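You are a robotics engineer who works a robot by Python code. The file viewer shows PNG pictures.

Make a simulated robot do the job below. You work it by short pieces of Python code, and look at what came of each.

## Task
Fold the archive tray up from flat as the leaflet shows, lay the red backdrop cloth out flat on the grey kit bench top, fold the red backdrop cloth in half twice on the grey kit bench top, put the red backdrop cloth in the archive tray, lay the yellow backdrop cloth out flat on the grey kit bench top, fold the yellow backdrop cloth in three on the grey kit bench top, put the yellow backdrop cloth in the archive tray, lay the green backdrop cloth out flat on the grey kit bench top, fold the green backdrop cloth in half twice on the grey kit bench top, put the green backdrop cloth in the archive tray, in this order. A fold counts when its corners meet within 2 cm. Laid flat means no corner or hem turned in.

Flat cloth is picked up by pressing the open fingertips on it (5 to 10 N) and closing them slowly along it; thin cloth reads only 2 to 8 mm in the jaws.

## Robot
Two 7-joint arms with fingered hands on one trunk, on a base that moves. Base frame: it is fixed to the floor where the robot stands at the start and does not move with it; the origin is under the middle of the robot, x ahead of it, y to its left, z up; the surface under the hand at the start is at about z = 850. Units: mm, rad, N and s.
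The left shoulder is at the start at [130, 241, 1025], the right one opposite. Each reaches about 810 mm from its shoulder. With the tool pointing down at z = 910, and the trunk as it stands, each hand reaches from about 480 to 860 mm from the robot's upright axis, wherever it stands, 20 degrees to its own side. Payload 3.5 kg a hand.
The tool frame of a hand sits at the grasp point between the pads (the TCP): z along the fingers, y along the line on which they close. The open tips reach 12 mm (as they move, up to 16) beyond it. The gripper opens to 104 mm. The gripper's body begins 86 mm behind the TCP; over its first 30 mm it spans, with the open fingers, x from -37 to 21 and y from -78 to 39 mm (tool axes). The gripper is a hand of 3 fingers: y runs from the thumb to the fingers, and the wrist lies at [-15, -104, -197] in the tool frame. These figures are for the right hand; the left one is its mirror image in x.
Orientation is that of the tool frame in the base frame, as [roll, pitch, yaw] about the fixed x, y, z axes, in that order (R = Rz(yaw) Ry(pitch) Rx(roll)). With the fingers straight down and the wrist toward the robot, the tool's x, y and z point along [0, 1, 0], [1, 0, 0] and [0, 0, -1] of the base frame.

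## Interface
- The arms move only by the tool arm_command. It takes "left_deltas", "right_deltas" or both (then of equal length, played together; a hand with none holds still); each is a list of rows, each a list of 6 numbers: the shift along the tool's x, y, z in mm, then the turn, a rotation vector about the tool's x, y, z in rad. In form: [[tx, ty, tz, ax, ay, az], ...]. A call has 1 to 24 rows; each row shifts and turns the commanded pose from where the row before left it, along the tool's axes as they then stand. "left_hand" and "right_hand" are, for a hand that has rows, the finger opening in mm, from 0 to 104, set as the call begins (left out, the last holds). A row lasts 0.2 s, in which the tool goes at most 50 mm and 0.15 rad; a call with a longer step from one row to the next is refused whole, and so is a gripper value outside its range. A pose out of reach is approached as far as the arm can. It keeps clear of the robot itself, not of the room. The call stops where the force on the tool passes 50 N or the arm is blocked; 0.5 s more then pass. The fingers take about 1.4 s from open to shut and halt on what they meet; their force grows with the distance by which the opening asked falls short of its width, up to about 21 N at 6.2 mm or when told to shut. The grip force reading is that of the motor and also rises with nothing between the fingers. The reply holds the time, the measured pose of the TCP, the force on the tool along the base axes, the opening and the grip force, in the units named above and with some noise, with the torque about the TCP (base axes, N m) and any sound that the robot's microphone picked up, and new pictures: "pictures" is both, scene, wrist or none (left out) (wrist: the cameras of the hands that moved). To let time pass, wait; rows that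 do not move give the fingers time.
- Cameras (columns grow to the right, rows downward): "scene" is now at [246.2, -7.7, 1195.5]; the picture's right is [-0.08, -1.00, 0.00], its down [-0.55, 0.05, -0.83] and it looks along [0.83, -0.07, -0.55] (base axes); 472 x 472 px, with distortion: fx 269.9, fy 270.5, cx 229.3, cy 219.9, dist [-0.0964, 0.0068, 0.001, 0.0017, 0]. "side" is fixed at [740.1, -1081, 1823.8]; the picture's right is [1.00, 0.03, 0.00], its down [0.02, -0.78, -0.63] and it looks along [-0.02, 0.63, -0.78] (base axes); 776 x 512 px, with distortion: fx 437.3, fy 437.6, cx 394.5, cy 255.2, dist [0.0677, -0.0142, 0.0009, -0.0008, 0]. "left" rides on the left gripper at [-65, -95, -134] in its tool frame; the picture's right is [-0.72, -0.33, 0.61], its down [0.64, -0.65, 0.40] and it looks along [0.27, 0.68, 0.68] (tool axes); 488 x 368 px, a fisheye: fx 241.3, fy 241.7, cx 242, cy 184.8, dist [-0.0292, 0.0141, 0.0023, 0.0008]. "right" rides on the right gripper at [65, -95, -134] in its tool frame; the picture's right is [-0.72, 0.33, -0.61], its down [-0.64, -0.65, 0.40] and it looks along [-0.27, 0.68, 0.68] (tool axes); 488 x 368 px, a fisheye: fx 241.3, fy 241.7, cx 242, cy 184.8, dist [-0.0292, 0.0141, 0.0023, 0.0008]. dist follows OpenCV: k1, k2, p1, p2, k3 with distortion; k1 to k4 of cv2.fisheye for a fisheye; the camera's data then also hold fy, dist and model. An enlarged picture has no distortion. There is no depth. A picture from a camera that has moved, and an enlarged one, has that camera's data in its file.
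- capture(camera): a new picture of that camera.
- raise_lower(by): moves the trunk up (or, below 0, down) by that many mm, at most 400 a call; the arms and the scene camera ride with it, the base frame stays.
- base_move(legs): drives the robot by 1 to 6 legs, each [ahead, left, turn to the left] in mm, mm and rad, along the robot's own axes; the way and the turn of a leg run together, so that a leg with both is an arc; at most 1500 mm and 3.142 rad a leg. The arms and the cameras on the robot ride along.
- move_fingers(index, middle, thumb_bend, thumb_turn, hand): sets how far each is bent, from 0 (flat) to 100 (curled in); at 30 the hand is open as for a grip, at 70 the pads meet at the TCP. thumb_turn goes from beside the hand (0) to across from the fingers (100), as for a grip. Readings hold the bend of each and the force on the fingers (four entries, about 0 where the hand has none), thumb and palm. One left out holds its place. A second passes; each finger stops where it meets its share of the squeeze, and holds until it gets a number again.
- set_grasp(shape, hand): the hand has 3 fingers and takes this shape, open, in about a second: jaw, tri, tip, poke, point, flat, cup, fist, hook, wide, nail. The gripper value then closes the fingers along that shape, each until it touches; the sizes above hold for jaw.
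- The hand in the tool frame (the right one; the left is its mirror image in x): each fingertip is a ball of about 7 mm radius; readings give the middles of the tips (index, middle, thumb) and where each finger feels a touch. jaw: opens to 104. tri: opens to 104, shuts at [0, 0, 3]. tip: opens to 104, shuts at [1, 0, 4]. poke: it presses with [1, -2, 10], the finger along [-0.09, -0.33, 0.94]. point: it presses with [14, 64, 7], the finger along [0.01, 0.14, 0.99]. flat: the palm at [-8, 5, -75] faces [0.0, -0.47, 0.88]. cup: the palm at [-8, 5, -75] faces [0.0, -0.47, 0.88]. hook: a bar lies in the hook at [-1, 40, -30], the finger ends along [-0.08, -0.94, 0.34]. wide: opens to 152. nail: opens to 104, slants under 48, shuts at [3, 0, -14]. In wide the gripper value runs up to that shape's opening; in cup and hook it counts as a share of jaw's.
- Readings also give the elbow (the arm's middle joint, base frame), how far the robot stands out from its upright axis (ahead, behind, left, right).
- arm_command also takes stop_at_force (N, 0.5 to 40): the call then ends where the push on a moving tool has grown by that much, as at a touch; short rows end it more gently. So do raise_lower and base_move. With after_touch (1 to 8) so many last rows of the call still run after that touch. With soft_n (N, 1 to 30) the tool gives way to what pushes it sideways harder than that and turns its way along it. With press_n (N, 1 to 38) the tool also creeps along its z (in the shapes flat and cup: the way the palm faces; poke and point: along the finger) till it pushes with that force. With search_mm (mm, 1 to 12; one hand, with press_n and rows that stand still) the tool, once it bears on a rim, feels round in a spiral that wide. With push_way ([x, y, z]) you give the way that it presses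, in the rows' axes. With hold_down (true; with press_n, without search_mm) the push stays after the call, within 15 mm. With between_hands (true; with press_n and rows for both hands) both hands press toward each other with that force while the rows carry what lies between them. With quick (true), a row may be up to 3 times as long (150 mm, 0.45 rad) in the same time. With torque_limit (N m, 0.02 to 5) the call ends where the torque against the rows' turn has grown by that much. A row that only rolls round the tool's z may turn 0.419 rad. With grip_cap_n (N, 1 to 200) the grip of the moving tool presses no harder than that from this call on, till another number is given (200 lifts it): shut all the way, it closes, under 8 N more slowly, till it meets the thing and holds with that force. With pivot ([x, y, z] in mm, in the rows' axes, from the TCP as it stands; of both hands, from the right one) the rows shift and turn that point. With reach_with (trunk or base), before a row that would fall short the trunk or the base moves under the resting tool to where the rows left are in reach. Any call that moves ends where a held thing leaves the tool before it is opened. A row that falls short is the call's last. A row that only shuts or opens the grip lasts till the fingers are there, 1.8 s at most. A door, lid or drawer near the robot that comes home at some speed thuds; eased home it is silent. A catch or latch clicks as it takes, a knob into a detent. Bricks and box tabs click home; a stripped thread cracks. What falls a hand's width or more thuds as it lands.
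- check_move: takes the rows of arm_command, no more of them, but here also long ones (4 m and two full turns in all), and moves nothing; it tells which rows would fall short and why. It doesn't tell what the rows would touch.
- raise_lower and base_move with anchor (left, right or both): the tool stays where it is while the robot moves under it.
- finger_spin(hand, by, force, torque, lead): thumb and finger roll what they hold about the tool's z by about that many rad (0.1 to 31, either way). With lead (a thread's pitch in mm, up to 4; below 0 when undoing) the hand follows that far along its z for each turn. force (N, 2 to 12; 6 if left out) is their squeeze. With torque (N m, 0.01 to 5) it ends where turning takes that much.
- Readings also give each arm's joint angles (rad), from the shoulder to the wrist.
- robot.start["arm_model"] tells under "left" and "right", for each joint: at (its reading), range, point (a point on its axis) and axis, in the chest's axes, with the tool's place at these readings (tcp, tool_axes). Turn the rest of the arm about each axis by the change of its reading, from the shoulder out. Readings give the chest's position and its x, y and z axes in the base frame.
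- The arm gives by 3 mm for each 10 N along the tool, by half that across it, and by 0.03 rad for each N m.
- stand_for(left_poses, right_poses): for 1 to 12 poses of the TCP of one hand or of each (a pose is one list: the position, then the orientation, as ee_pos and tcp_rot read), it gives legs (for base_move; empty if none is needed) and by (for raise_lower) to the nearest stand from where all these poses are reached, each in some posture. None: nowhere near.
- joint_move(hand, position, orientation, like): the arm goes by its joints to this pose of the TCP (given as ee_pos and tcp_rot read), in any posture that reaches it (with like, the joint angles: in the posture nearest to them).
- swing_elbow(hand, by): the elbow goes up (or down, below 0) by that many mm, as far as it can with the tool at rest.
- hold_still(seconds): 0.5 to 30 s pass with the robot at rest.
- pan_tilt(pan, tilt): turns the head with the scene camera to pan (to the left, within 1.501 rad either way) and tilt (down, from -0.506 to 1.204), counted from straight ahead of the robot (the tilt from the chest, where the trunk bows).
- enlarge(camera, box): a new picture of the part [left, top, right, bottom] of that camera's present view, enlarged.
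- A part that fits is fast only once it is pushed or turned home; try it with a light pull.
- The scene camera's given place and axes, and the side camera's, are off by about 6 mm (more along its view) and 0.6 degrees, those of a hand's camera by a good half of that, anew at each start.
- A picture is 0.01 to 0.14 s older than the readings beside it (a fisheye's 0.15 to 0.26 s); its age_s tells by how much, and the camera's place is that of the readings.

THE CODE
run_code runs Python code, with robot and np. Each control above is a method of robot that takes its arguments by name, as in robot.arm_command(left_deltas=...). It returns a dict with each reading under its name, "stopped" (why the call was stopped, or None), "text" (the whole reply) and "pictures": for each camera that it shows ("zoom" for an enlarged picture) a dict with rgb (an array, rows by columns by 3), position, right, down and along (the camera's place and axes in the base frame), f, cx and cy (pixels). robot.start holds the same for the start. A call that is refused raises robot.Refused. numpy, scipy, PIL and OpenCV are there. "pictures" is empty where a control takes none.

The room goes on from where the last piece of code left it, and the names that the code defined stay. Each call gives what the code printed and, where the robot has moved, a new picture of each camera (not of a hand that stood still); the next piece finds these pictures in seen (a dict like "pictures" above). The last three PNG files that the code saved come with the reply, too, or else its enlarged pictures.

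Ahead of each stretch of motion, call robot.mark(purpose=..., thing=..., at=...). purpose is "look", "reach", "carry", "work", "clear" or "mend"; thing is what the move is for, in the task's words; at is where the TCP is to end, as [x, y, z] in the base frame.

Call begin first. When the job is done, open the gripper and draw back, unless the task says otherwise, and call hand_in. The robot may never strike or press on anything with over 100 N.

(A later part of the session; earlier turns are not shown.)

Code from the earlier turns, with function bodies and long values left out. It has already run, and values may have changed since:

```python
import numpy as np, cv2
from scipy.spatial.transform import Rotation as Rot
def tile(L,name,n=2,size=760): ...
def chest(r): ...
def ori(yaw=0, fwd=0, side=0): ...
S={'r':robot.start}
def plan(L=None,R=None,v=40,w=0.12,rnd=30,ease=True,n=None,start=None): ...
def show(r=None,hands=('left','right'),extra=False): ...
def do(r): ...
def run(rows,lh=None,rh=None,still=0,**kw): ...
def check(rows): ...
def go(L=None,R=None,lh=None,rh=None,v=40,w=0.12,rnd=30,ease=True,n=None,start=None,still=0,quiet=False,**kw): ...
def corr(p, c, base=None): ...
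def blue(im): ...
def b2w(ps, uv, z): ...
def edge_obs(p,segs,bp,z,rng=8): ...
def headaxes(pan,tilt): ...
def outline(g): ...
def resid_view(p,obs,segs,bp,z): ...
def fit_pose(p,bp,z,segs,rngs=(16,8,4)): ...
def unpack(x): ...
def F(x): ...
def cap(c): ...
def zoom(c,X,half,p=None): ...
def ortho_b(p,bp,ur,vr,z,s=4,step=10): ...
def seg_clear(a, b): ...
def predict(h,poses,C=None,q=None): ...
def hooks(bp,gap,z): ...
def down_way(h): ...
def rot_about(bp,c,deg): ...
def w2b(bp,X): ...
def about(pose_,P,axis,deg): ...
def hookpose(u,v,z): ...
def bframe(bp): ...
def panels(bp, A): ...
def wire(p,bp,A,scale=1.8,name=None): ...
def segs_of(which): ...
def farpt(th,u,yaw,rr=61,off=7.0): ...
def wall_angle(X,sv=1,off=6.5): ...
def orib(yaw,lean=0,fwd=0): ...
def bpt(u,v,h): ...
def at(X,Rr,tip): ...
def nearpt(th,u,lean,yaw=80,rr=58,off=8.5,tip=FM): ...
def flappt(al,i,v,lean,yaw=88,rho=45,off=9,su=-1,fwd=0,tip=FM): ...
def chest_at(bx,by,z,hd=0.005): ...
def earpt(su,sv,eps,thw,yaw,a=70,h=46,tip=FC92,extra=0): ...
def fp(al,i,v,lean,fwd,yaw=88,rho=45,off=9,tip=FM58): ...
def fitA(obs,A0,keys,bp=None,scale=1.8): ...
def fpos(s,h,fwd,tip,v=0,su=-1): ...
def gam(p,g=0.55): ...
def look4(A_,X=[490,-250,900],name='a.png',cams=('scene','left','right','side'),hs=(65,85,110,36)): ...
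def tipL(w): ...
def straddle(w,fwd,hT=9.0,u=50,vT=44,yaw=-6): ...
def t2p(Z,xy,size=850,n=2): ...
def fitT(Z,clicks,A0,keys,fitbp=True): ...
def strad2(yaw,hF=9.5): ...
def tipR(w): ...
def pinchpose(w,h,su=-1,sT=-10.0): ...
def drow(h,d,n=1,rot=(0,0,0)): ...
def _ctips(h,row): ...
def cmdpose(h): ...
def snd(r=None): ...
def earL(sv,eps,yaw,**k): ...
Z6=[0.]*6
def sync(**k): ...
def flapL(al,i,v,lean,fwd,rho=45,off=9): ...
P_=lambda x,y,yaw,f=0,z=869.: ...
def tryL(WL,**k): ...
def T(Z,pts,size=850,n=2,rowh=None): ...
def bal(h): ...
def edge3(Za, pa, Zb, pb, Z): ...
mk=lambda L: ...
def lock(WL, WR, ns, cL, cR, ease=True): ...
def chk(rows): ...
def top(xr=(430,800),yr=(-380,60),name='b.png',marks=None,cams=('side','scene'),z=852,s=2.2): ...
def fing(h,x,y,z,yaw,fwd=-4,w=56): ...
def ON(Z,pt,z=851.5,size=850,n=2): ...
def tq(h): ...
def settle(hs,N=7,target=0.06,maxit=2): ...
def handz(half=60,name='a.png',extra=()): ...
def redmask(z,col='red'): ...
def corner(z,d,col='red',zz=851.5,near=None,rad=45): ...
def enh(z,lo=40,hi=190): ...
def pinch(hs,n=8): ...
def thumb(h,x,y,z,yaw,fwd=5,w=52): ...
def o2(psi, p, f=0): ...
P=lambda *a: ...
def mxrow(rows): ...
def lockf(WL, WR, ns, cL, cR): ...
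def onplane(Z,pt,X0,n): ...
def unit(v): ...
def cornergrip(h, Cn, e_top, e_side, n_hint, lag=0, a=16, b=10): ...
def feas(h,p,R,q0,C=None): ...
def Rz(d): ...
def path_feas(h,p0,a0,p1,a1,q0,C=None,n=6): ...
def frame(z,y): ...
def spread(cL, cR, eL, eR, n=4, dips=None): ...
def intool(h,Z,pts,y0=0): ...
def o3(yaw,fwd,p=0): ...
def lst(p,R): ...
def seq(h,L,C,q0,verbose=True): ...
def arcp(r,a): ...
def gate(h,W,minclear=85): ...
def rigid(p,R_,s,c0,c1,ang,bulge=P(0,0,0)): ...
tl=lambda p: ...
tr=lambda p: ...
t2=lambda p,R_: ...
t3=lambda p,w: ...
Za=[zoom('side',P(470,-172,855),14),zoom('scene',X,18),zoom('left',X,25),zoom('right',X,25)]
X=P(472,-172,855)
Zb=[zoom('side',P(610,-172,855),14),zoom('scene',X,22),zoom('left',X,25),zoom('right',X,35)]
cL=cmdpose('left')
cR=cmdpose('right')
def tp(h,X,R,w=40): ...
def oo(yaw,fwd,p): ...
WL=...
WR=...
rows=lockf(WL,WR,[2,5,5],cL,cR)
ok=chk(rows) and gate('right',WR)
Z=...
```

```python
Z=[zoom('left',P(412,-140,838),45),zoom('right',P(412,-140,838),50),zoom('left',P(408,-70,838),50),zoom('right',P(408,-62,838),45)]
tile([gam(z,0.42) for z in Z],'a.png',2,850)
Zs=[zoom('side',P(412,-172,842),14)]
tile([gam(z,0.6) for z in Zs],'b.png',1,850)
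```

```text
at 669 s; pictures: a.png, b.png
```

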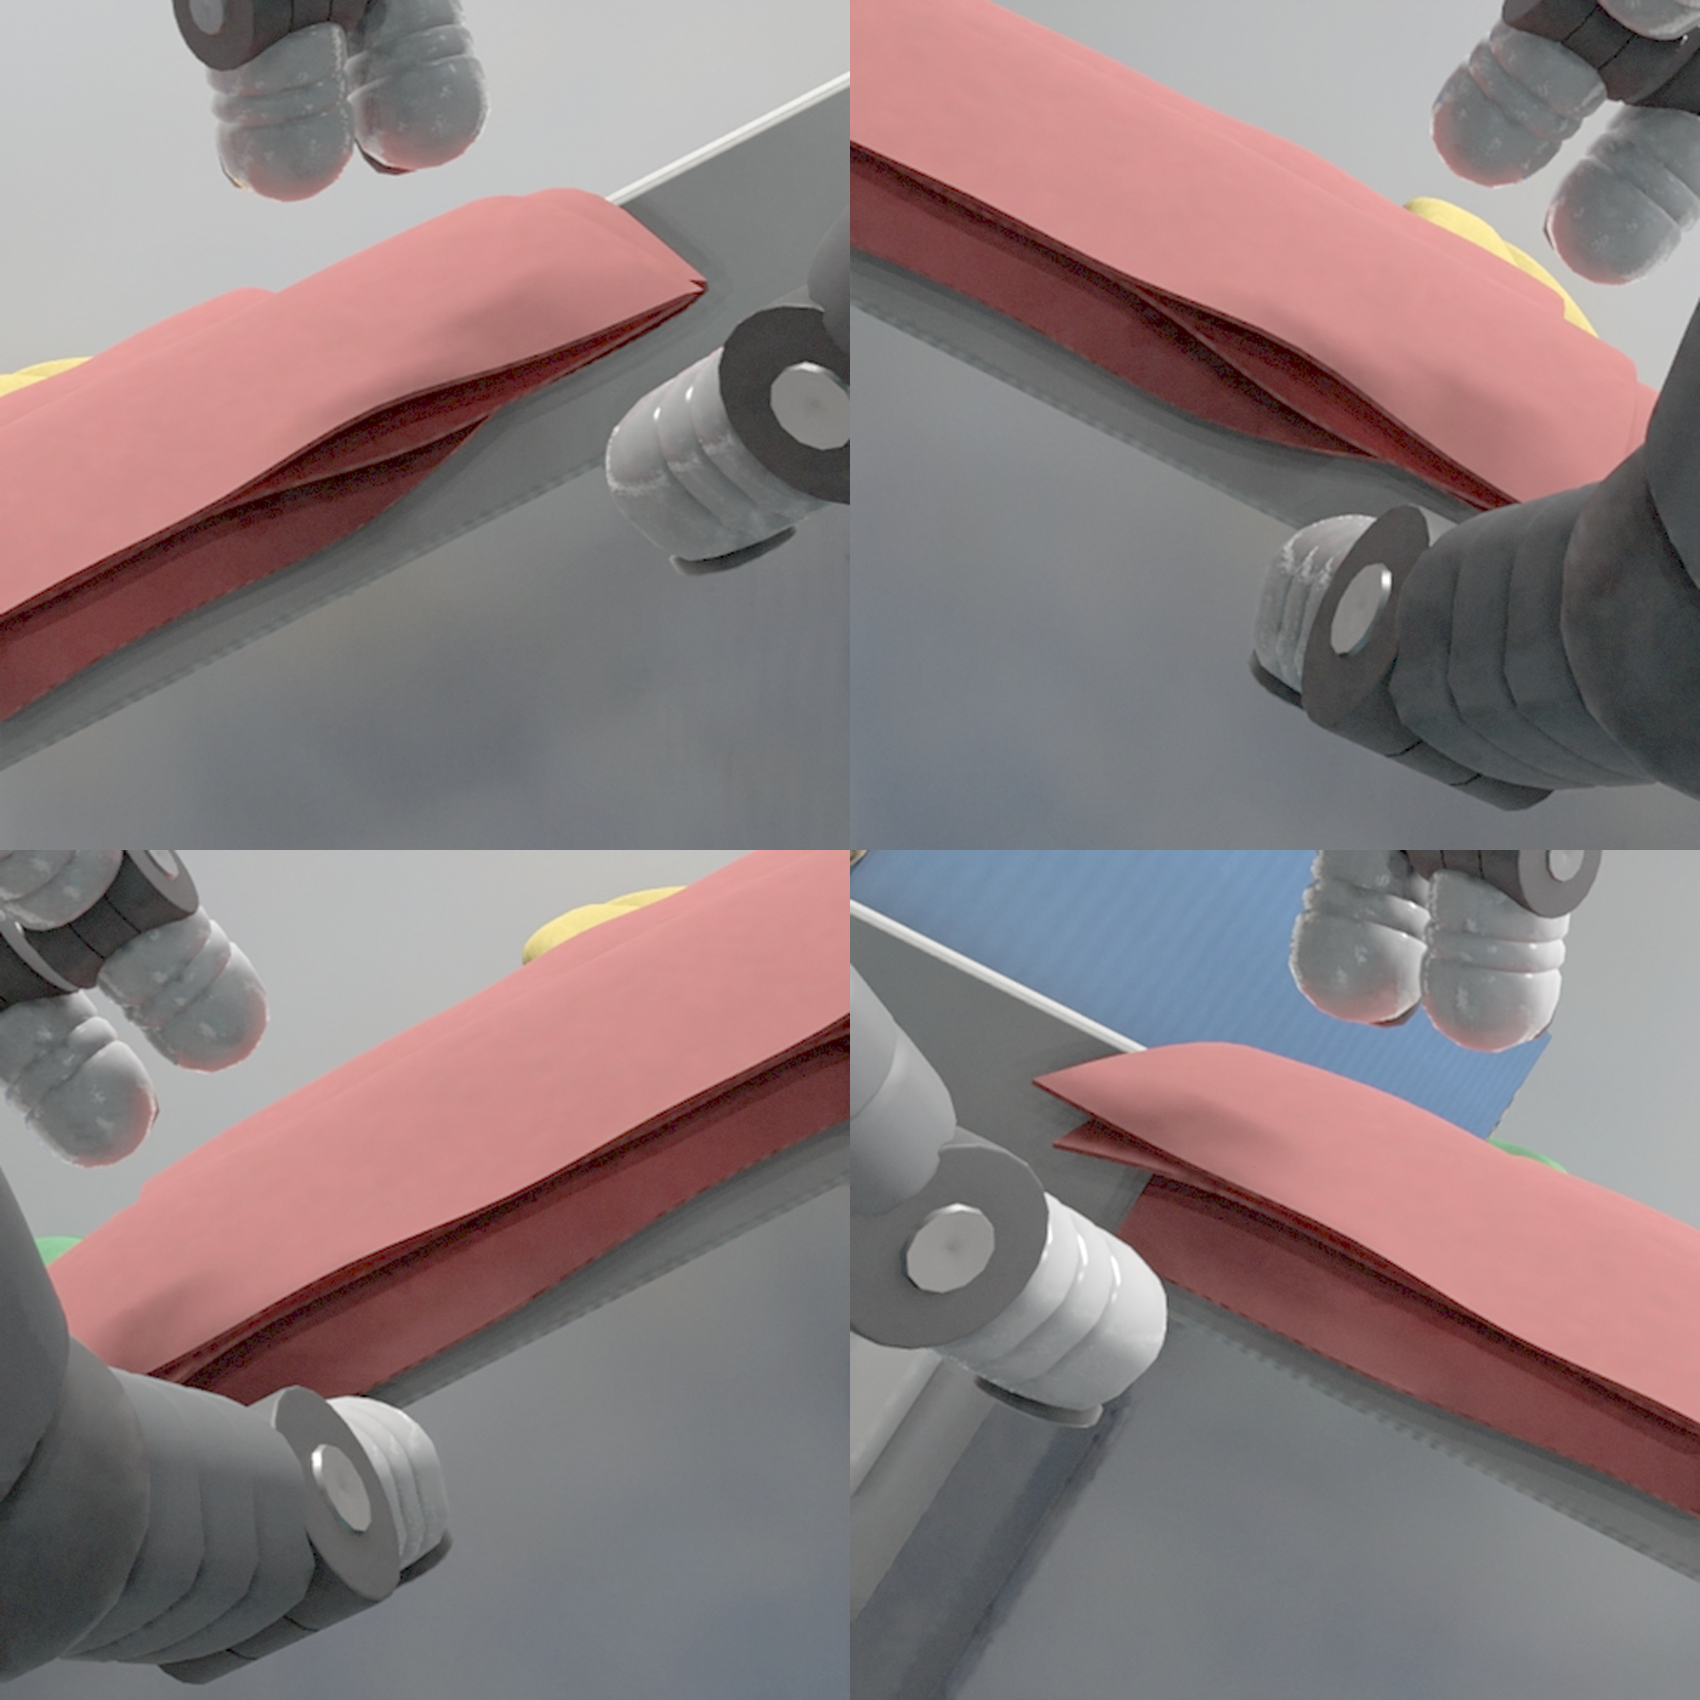

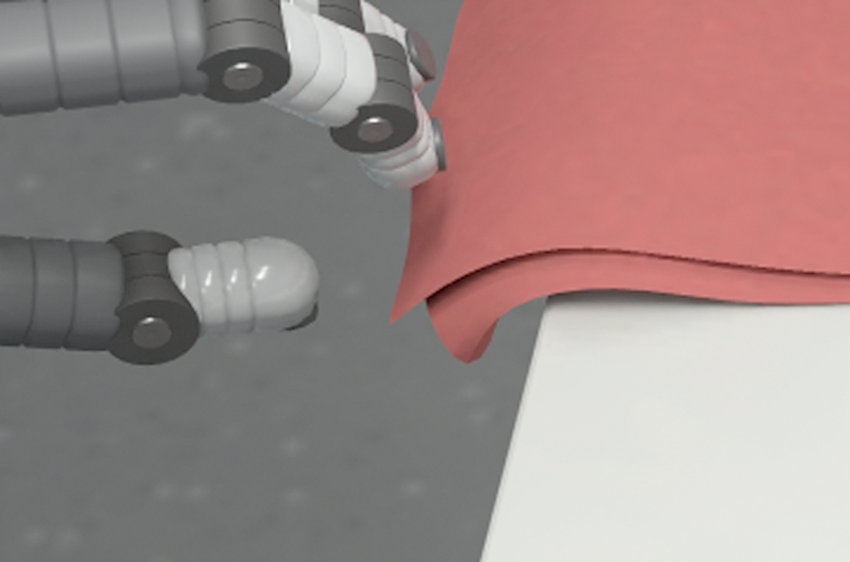

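```python
for pt in [(1200,1295),(1450,1397),(1350,455),(1200,423),(370,518),(480,430)]:
    print(pt,[np.round(onplane(Z,pt,P(x,0,0),P(1,0,0)),0).tolist() for x in (400,410,420,430)])
N2=T([Z[3],zoom('side',P(412,-35,842),14)],[(1033,1082%850),(850+425,281)]) if False else None
print('bench lower edge',np.round(onplane(Z,(1300,1372),P(435,0,0),P(1,0,0))),np.round(onplane(Z,(1000,975),P(436,0,0),P(1,0,0))))
for pt in [(1033,1082),(1055,1143)]: print(pt,[np.round(onplane(Z,pt,P(x,0,0),P(1,0,0)),0).tolist() for x in (400,405,410)])
ON(Zs,(468,362),835);ON(Zs,(390,322),840)
Z4=[zoom('scene',P(405,-95,830),30),zoom('right',P(405,-85,830),50)]
tile([gam(z,0.45) for z in Z4],'a.png',2,850)
```

```text
(1200, 1295) [[400.0, -55.0, 830.0], [410.0, -50.0, 829.0], [420.0, -46.0, 829.0], [430.0, -42.0, 828.0]]
(1450, 1397) [[400.0, -83.0, 832.0], [410.0, -80.0, 832.0], [420.0, -77.0, 831.0], [430.0, -74.0, 831.0]]
(1350, 455) [[400.0, -147.0, 835.0], [410.0, -147.0, 835.0], [420.0, -148.0, 835.0], [430.0, -149.0, 834.0]]
(1200, 423) [[400.0, -132.0, 832.0], [410.0, -132.0, 831.0], [420.0, -132.0, 831.0], [430.0, -131.0, 830.0]]
(370, 518) [[400.0, -130.0, 830.0], [410.0, -133.0, 829.0], [420.0, -136.0, 829.0], [430.0, -138.0, 828.0]]
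(480, 430) [[400.0, -144.0, 833.0], [410.0, -148.0, 832.0], [420.0, -151.0, 832.0], [430.0, -155.0, 831.0]]
bench lower edge [435. -55. 825.] [436.   3. 852.]
(1033, 1082) [[400.0, -28.0, 842.0], [405.0, -25.0, 842.0], [410.0, -22.0, 842.0]]
(1055, 1143) [[400.0, -34.0, 837.0], [405.0, -31.0, 837.0], [410.0, -28.0, 837.0]]
[ 417.8 -181.3  835. ]
[ 404.5 -176.9  840. ]
at 669 s; pictures: a.png
```

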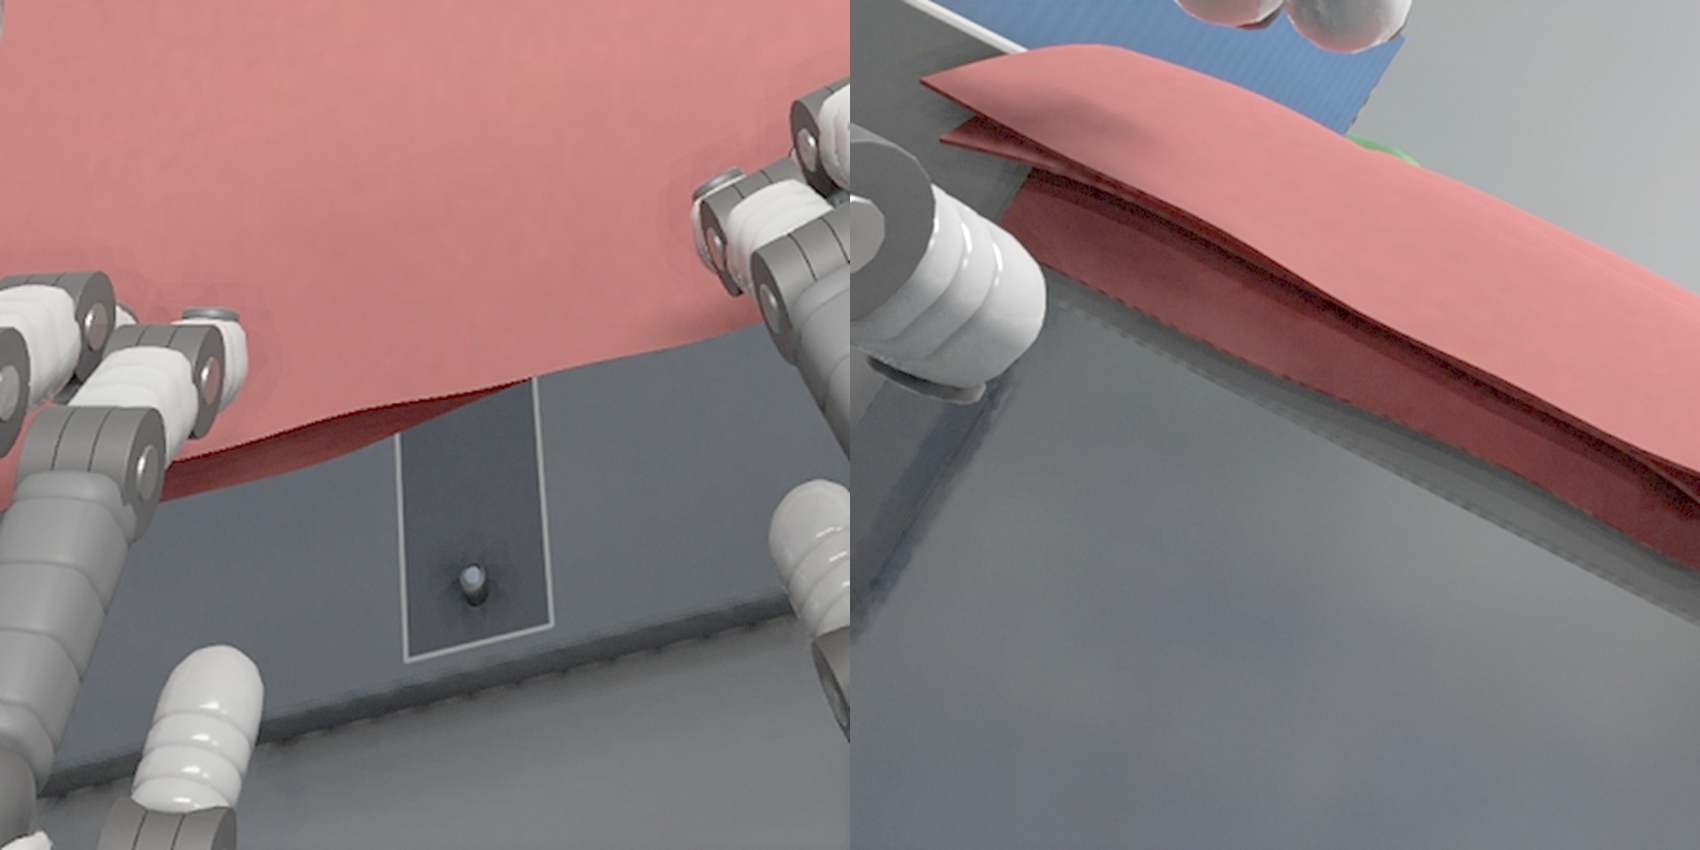

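```python
cL=cmdpose('left');cR=cmdpose('right')
RL_,RR_=o3(0,59,-20),o3(0,59,20)
WL=[tp('left',[398,-57,815],RL_),tp('left',[422,-57,817],RL_),tp('left',[424,-57,832],RL_),tp('left',[423.5,-57,848],RL_)]
WR=[tp('right',[398,-151,816],RR_),tp('right',[420,-151,818],RR_),tp('right',[422,-151,833],RR_),tp('right',[421.5,-151,848],RR_)]
rows=lockf(WL,WR,[3,3,2,3],cL,cR)
if chk(rows):
    robot.mark(purpose='reach',thing='red backdrop cloth',at=[431,-57,866])
    run(rows,stop_at_force=8)
    show(S['r'])
    Z=[zoom('side',P(420,-120,855),24),zoom('scene',P(420,-105,850),65),zoom('left',P(420,-100,855),80),zoom('right',P(420,-110,855),80)]
    tile([gam(z,0.55) for z in Z],'a.png',2,850)
```

```text
11 rows [(np.float64(9.4), np.float64(0.0)), (np.float64(8.7), np.float64(0.0))] every row is in reach
left fingertips at the last pose, as now bent (base frame): [[451.0, -63.0, 895.0], [456.0, -47.0, 893.0], [423.0, -57.0, 848.0]]
right fingertips at the last pose, as now bent (base frame): [[449.0, -146.0, 895.0], [454.0, -162.0, 892.0], [422.0, -152.0, 847.0]]
t 672.8 stopped: None base [-9.4, -117.3, 0.005]
  left [435.6 -55.7 871.8] z [ 0.8 -0.3 -0.5] y [0.5 0.  0.9] F [0.7, 0.0, 0.0] w 39.4 g 0.1 ff [0.1, 0.1, 0.1, 0.1, 0.1, 0.0]
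  right [ 434.2 -152.5  873.3] z [ 0.8  0.3 -0.5] y [0.5 0.  0.9] F [0.0, 0.2, -0.2] w 40.4 g 0.0 ff [0.0, 0.0, 0.0, 0.1, 0.0, 0.0]
   left joints allow a turn about the tool's z of : [5.061, -1.222]
   right joints allow a turn about the tool's z of : [1.571, -5.236]
   stops so far : 1, the hardest at 67 N
at 673 s; pictures: scene, right, left, side, a.png
```

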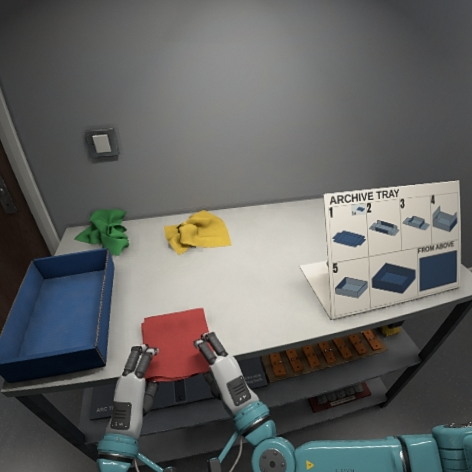

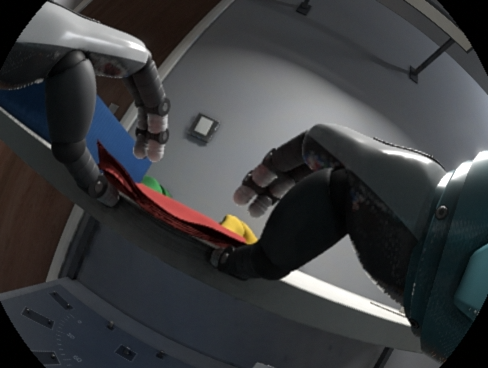

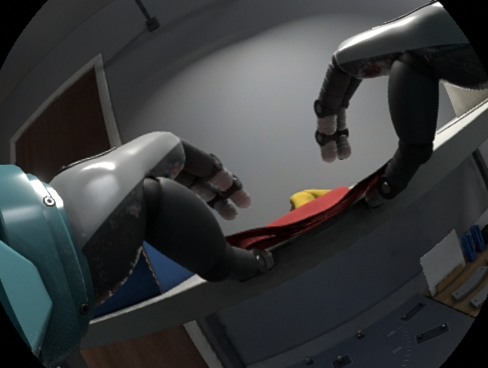

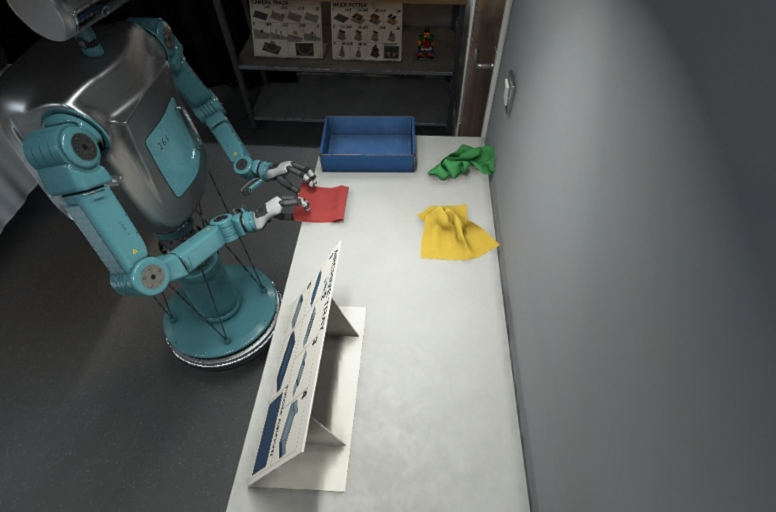

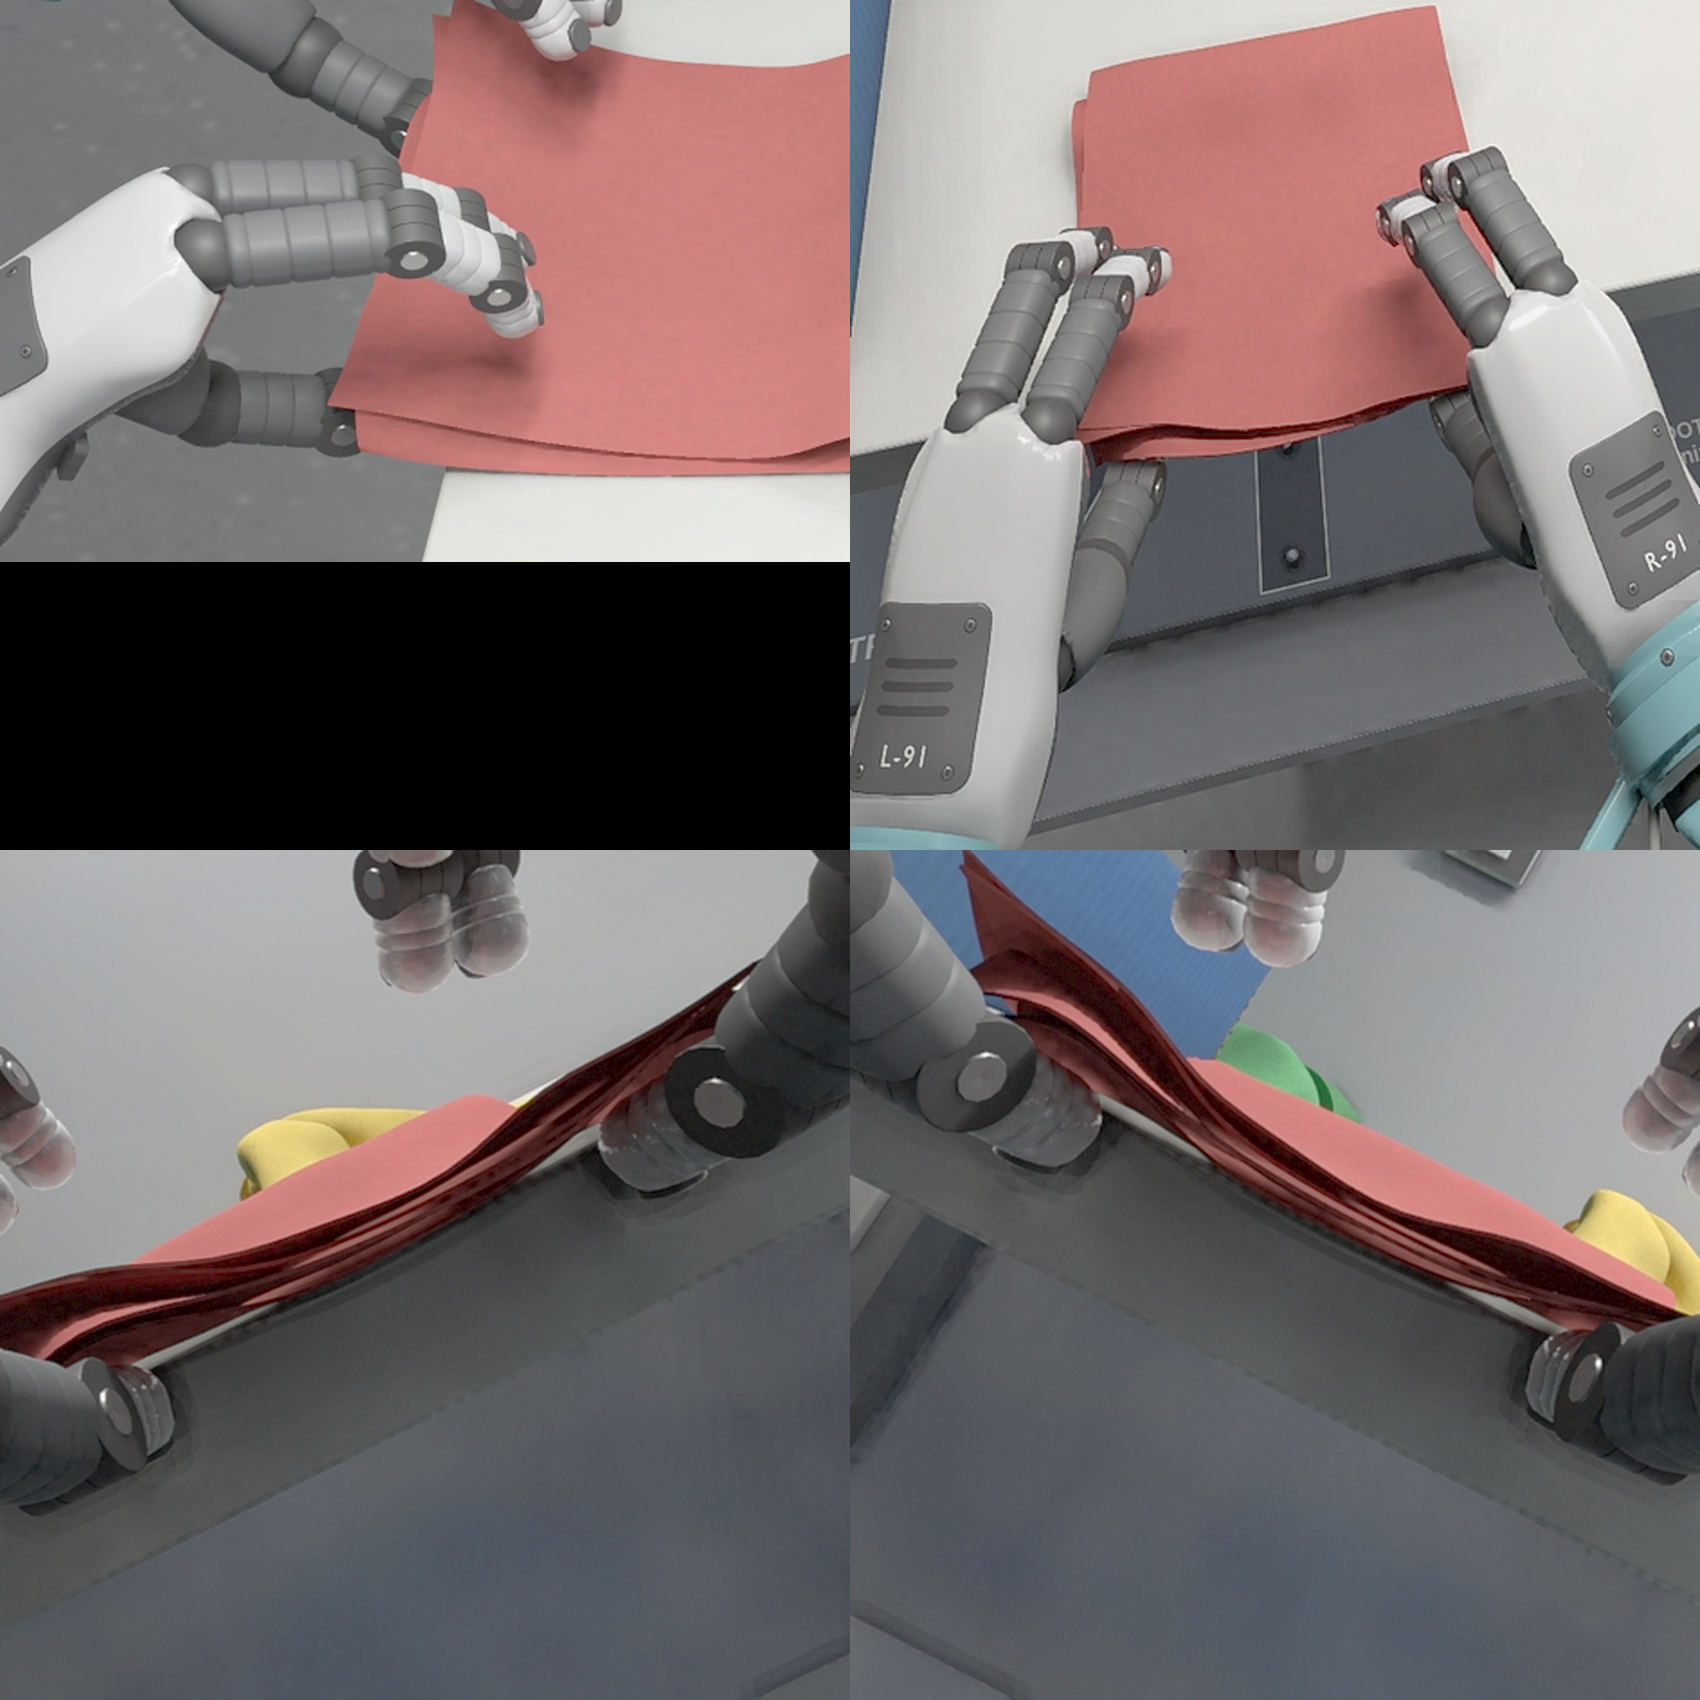

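```python
Z=[zoom('left',P(415,-55,858),35),zoom('right',P(415,-50,858),30),zoom('left',P(415,-155,858),30),zoom('right',P(415,-150,858),35)]
tile([gam(z,0.4) for z in Z],'a.png',2,850)
```

```text
at 673 s; pictures: a.png
```

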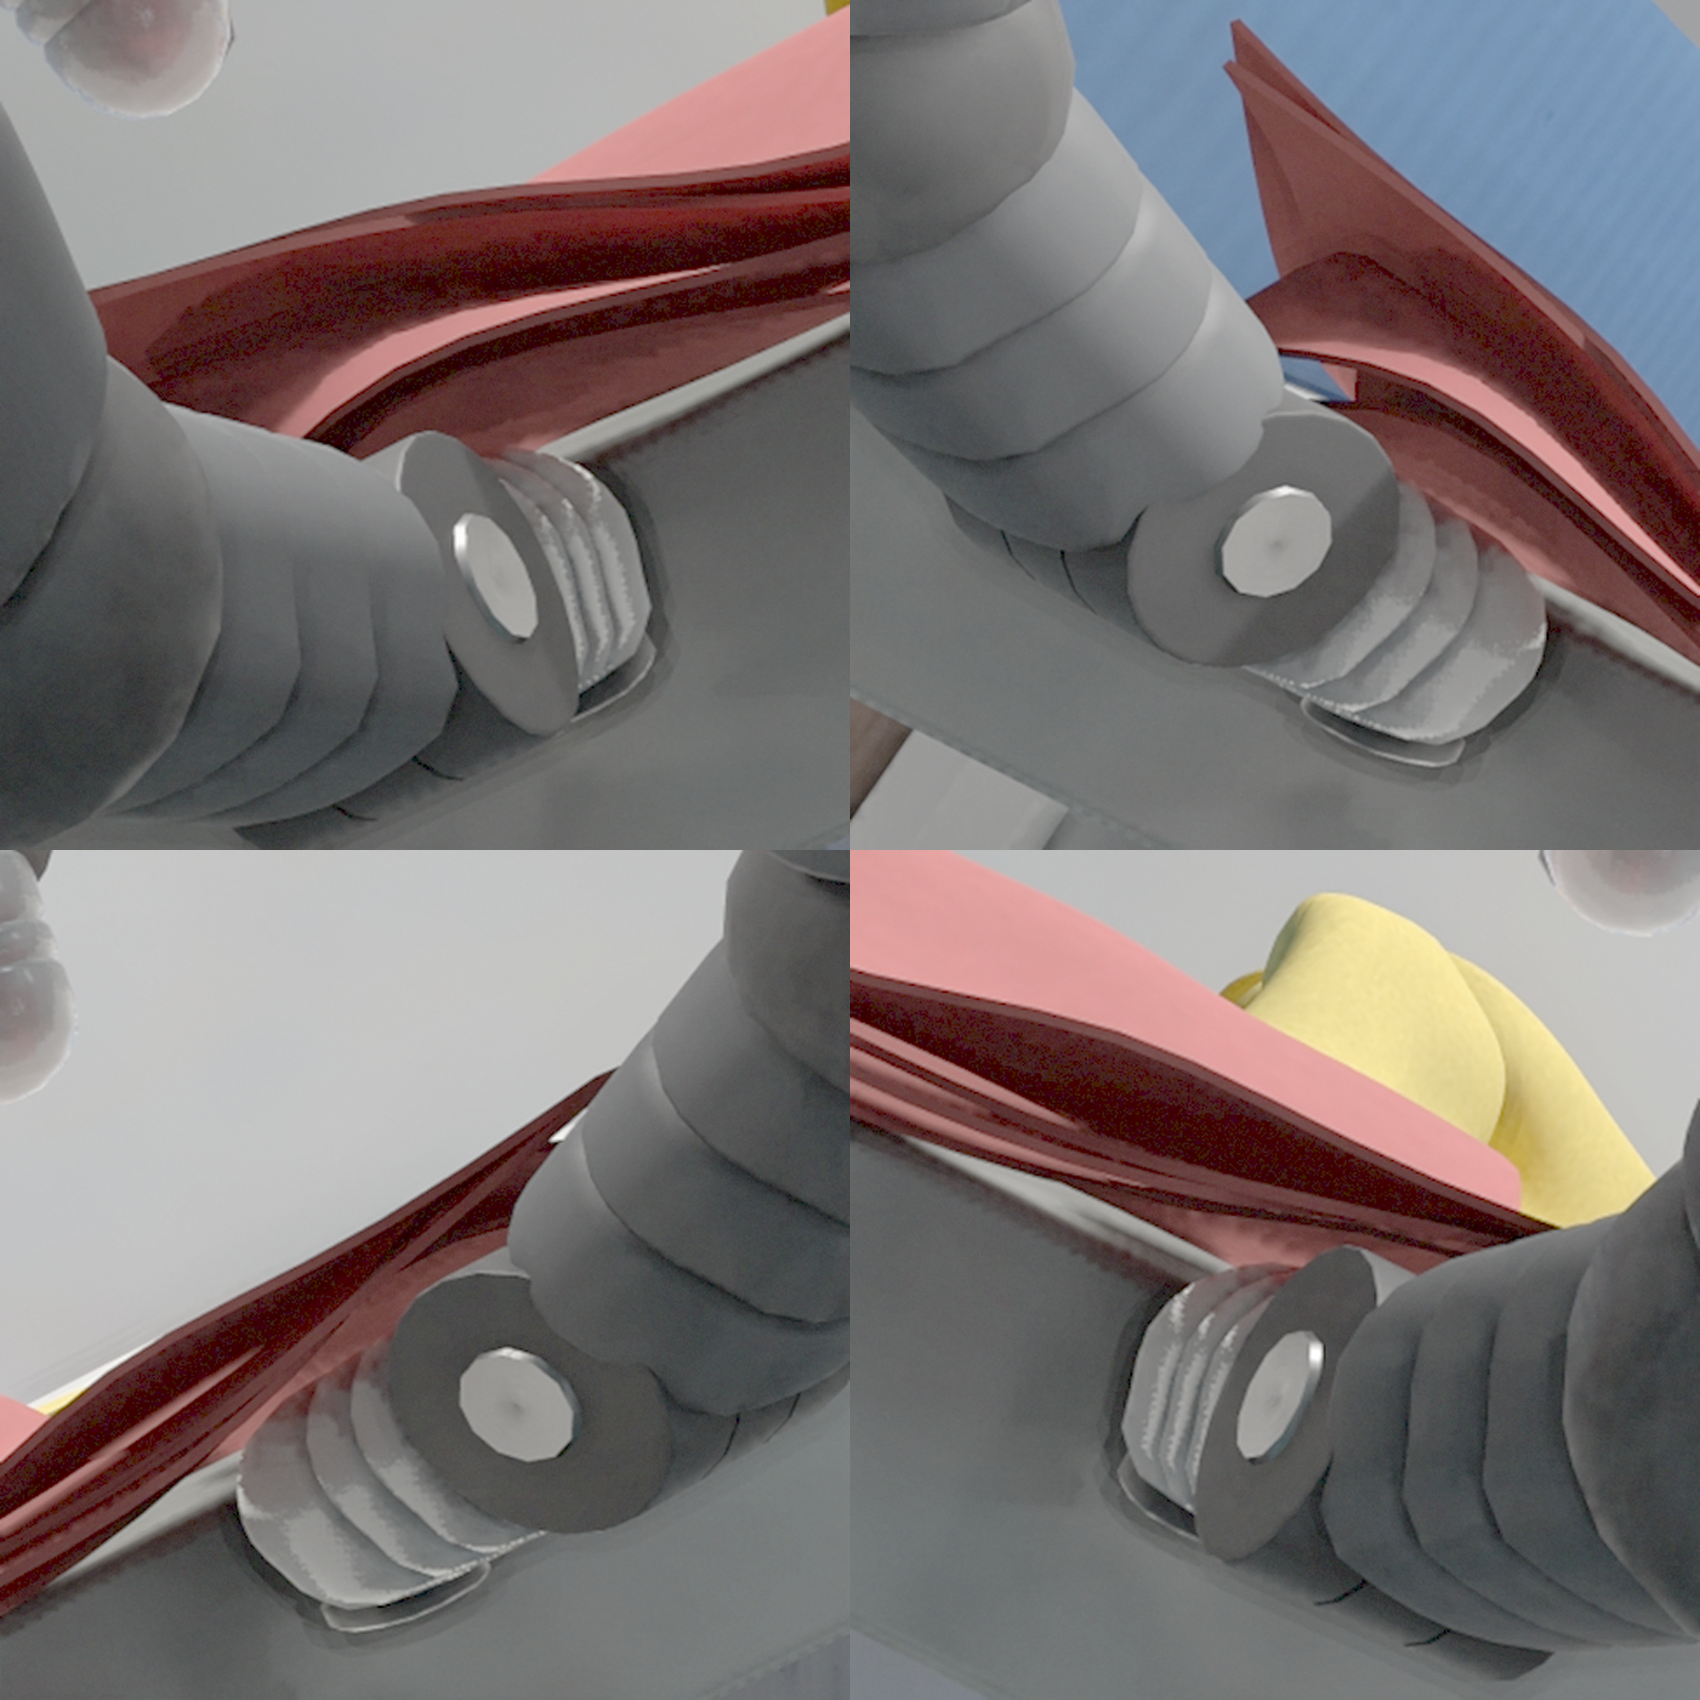

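```python
robot.mark(purpose='reach',thing='red backdrop cloth',at=[432,-57,866])
rr=[[0,-4,0,0,0,0],[0,-3,0,0,0,0],Z6,Z6,Z6]
do(robot.arm_command(left_deltas=rr,right_deltas=rr,left_hand=0,right_hand=0,grip_cap_n=12))
show(S['r'])
Z=[zoom('side',P(430,-105,860),30),zoom('scene',P(430,-105,860),65),zoom('left',P(425,-100,862),80),zoom('right',P(425,-110,862),80)]
tile([gam(z,0.55) for z in Z],'a.png',2,850)
```

```text
t 674.5 stopped: None base [-9.4, -117.3, 0.005]
  left [431.6 -55.8 866.9] z [ 0.8 -0.3 -0.5] y [0.5 0.  0.9] F [-0.8, 0.2, 0.3] w 1.7 g 1.8 ff [0.0, 0.0, 0.1, 0.0, 0.1, 0.1]
  right [ 429.4 -153.   864.8] z [ 0.8  0.3 -0.5] y [0.5 0.  0.9] F [-0.2, 0.2, 0.1] w 3.7 g 0.2 ff [0.1, 0.1, 0.0, 0.0, 0.8, 0.0]
   left_mean force : [-0.25, 0.09, 0.18]
   right_mean force : [-0.35, -0.03, -0.13]
   right_touch : [None, None, [-4.5, -16.1, 11.6]]
   left joints allow a turn about the tool's z of : [5.061, -1.222]
   right joints allow a turn about the tool's z of : [1.745, -5.236]
   stops so far : 1, the hardest at 67 N
at 676 s; pictures: scene, right, left, side, a.png
```

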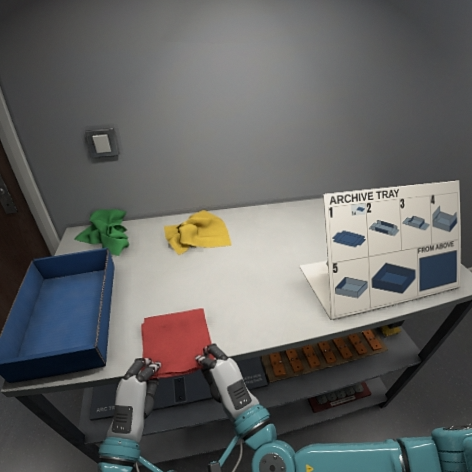

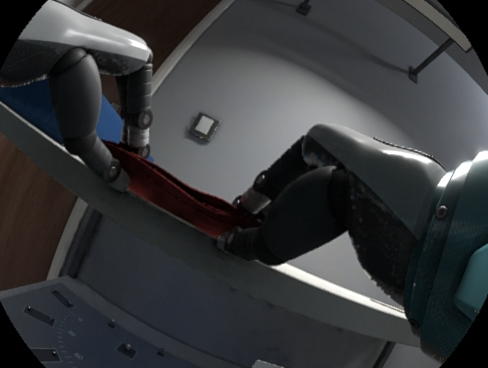

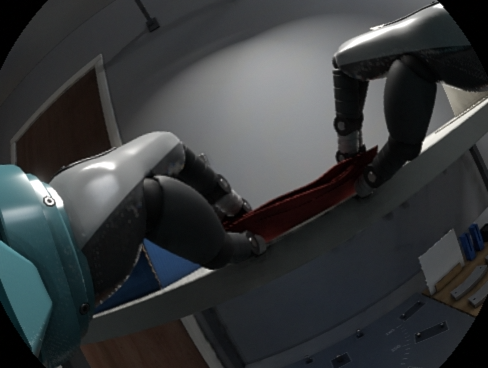

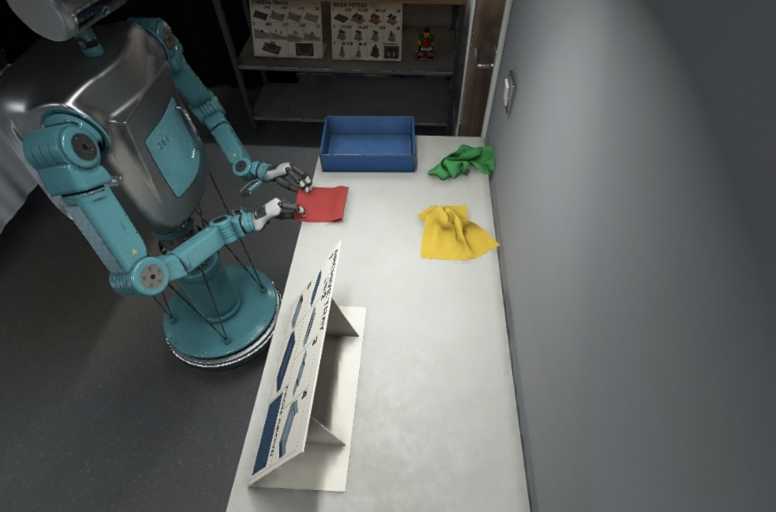

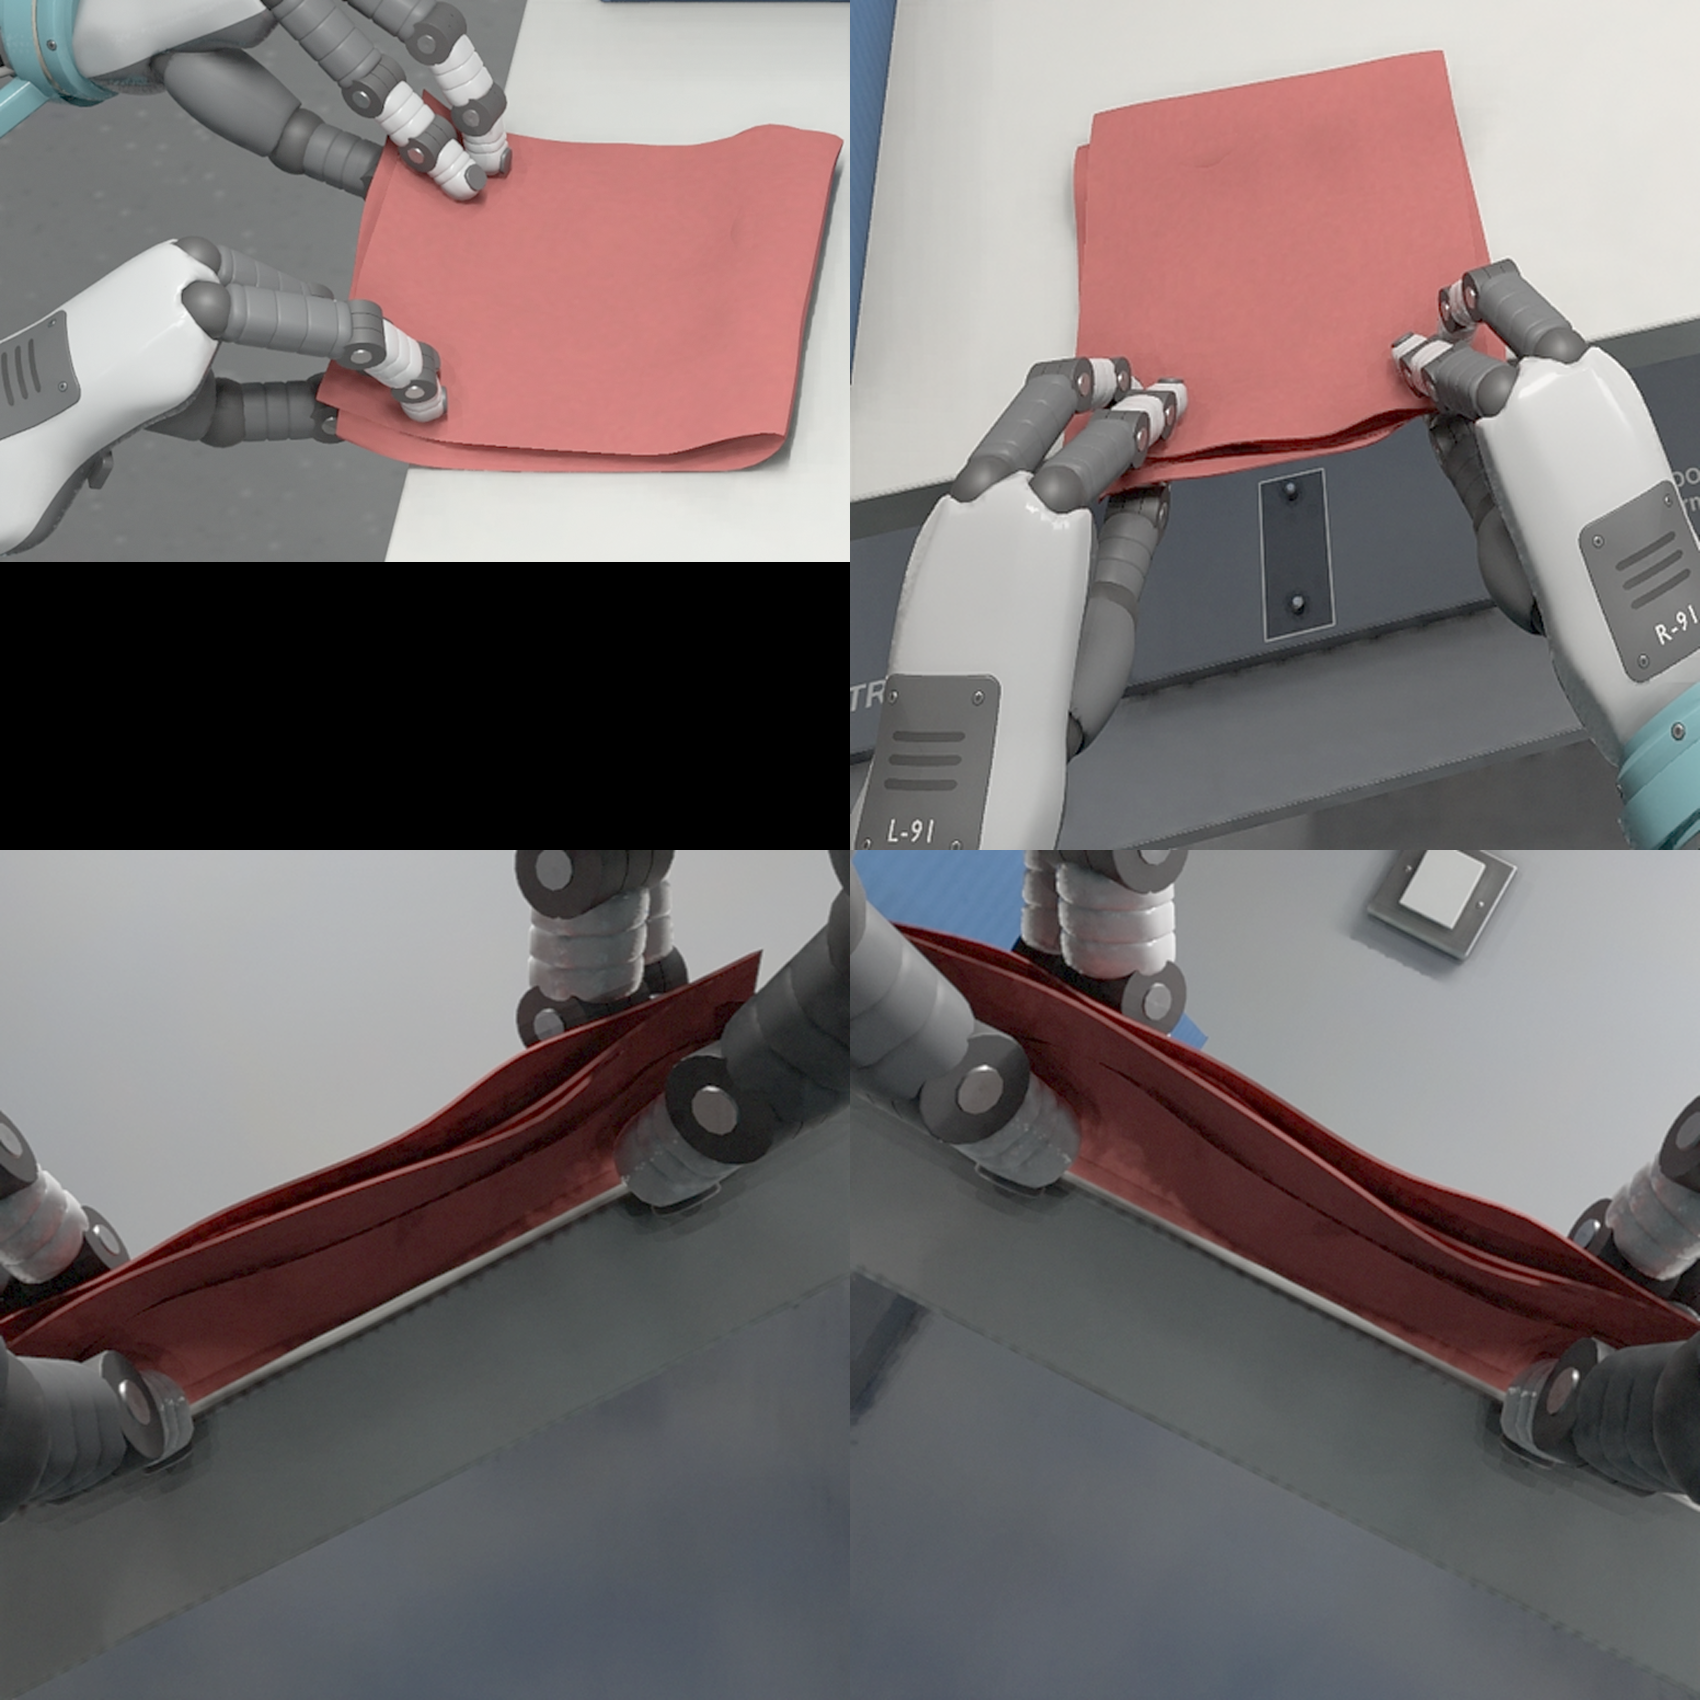

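```python
cL=cmdpose('left');cR=cmdpose('right');print(cL[0],cR[0])
def pair(x,yc,z,fwd,sp=94,p=20): return (P(x,yc+sp/2,z),o3(0,fwd,-p)),(P(x,yc-sp/2,z),o3(0,fwd,p))
def pairs(L):
    W=[pair(*a) for a in L];return [w[0] for w in W],[w[1] for w in W]
WL,WR=pairs([(442,-104,895,50,93),(490,-104,962,28,92),(545,-104,1020,12,92),(565,-104,1078,8,92)])
rows=lockf(WL,WR,[3,4,4,4],cL,cR)
rows={h:[Z6]+v for h,v in rows.items()}
ok=chk(rows) and gate('right',WR);print(seq('left',WL,chest(S['r']),S['r']['left_joint angles']))
if ok:
    robot.mark(purpose='carry',thing='red backdrop cloth',at=[620,200,888])
    run(rows,lh=0,rh=0)
    show(S['r'])
    Z=[zoom('side',P(565,-105,1010),45),zoom('scene',P(565,-105,1010),100),zoom('left',P(565,-100,1020),130),zoom('right',P(565,-110,1020),130)]
    tile([gam(z,0.6) for z in Z],'a.png',2,850)
```

```text
[432.5 -55.1 866.4] [ 428.5 -152.7  863.1]
16 rows [(np.float64(23.2), np.float64(0.106)), (np.float64(22.7), np.float64(0.106))] every row is in reach
left fingertips at the last pose, as now bent (base frame): [[566.0, -65.0, 1077.0], [567.0, -50.0, 1070.0], [551.0, -60.0, 1074.0]]
right fingertips at the last pose, as now bent (base frame): [[568.0, -142.0, 1080.0], [570.0, -159.0, 1074.0], [553.0, -149.0, 1075.0]]
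right [(0.0, 0.0, 0.61, 4.0, 308.0), (0.0, 0.0, 0.41, 4.0, 279.0), (0.0, 0.0, 0.62, 4.0, 259.0), (0.0, 0.0, 0.62, 6.0, 261.0)]
[(0, np.float64(0.0), np.float64(0.58), 4, 418), (0, np.float64(0.0), np.float64(0.38), 4, 417), (0, np.float64(0.0), np.float64(0.59), 4, 417), (0, np.float64(0.0), np.float64(0.59), 6, 417)]
t 680.1 stopped: None base [-9.5, -117.3, 0.005]
  left [ 563.1  -59.  1078.8] z [ 0.1 -0.3 -0.9] y [ 1.  -0.   0.1] F [0.1, 0.4, 0.2] w 0.0 g 11.9 ff [0.0, 0.1, 0.0, 0.0, 0.0, 0.0]
  right [ 568.  -149.6 1081.5] z [ 0.1  0.3 -0.9] y [1.  0.  0.1] F [0.2, -0.4, -0.4] w 0.0 g 5.5 ff [0.0, 0.1, 0.1, 0.0, 0.0, 0.1]
   left joints allow a turn about the tool's z of : [2.269, -2.269]
   right joints allow a turn about the tool's z of : [2.094, -2.269]
   stops so far : 1, the hardest at 67 N
at 681 s; pictures: scene, right, left, side, a.png
```

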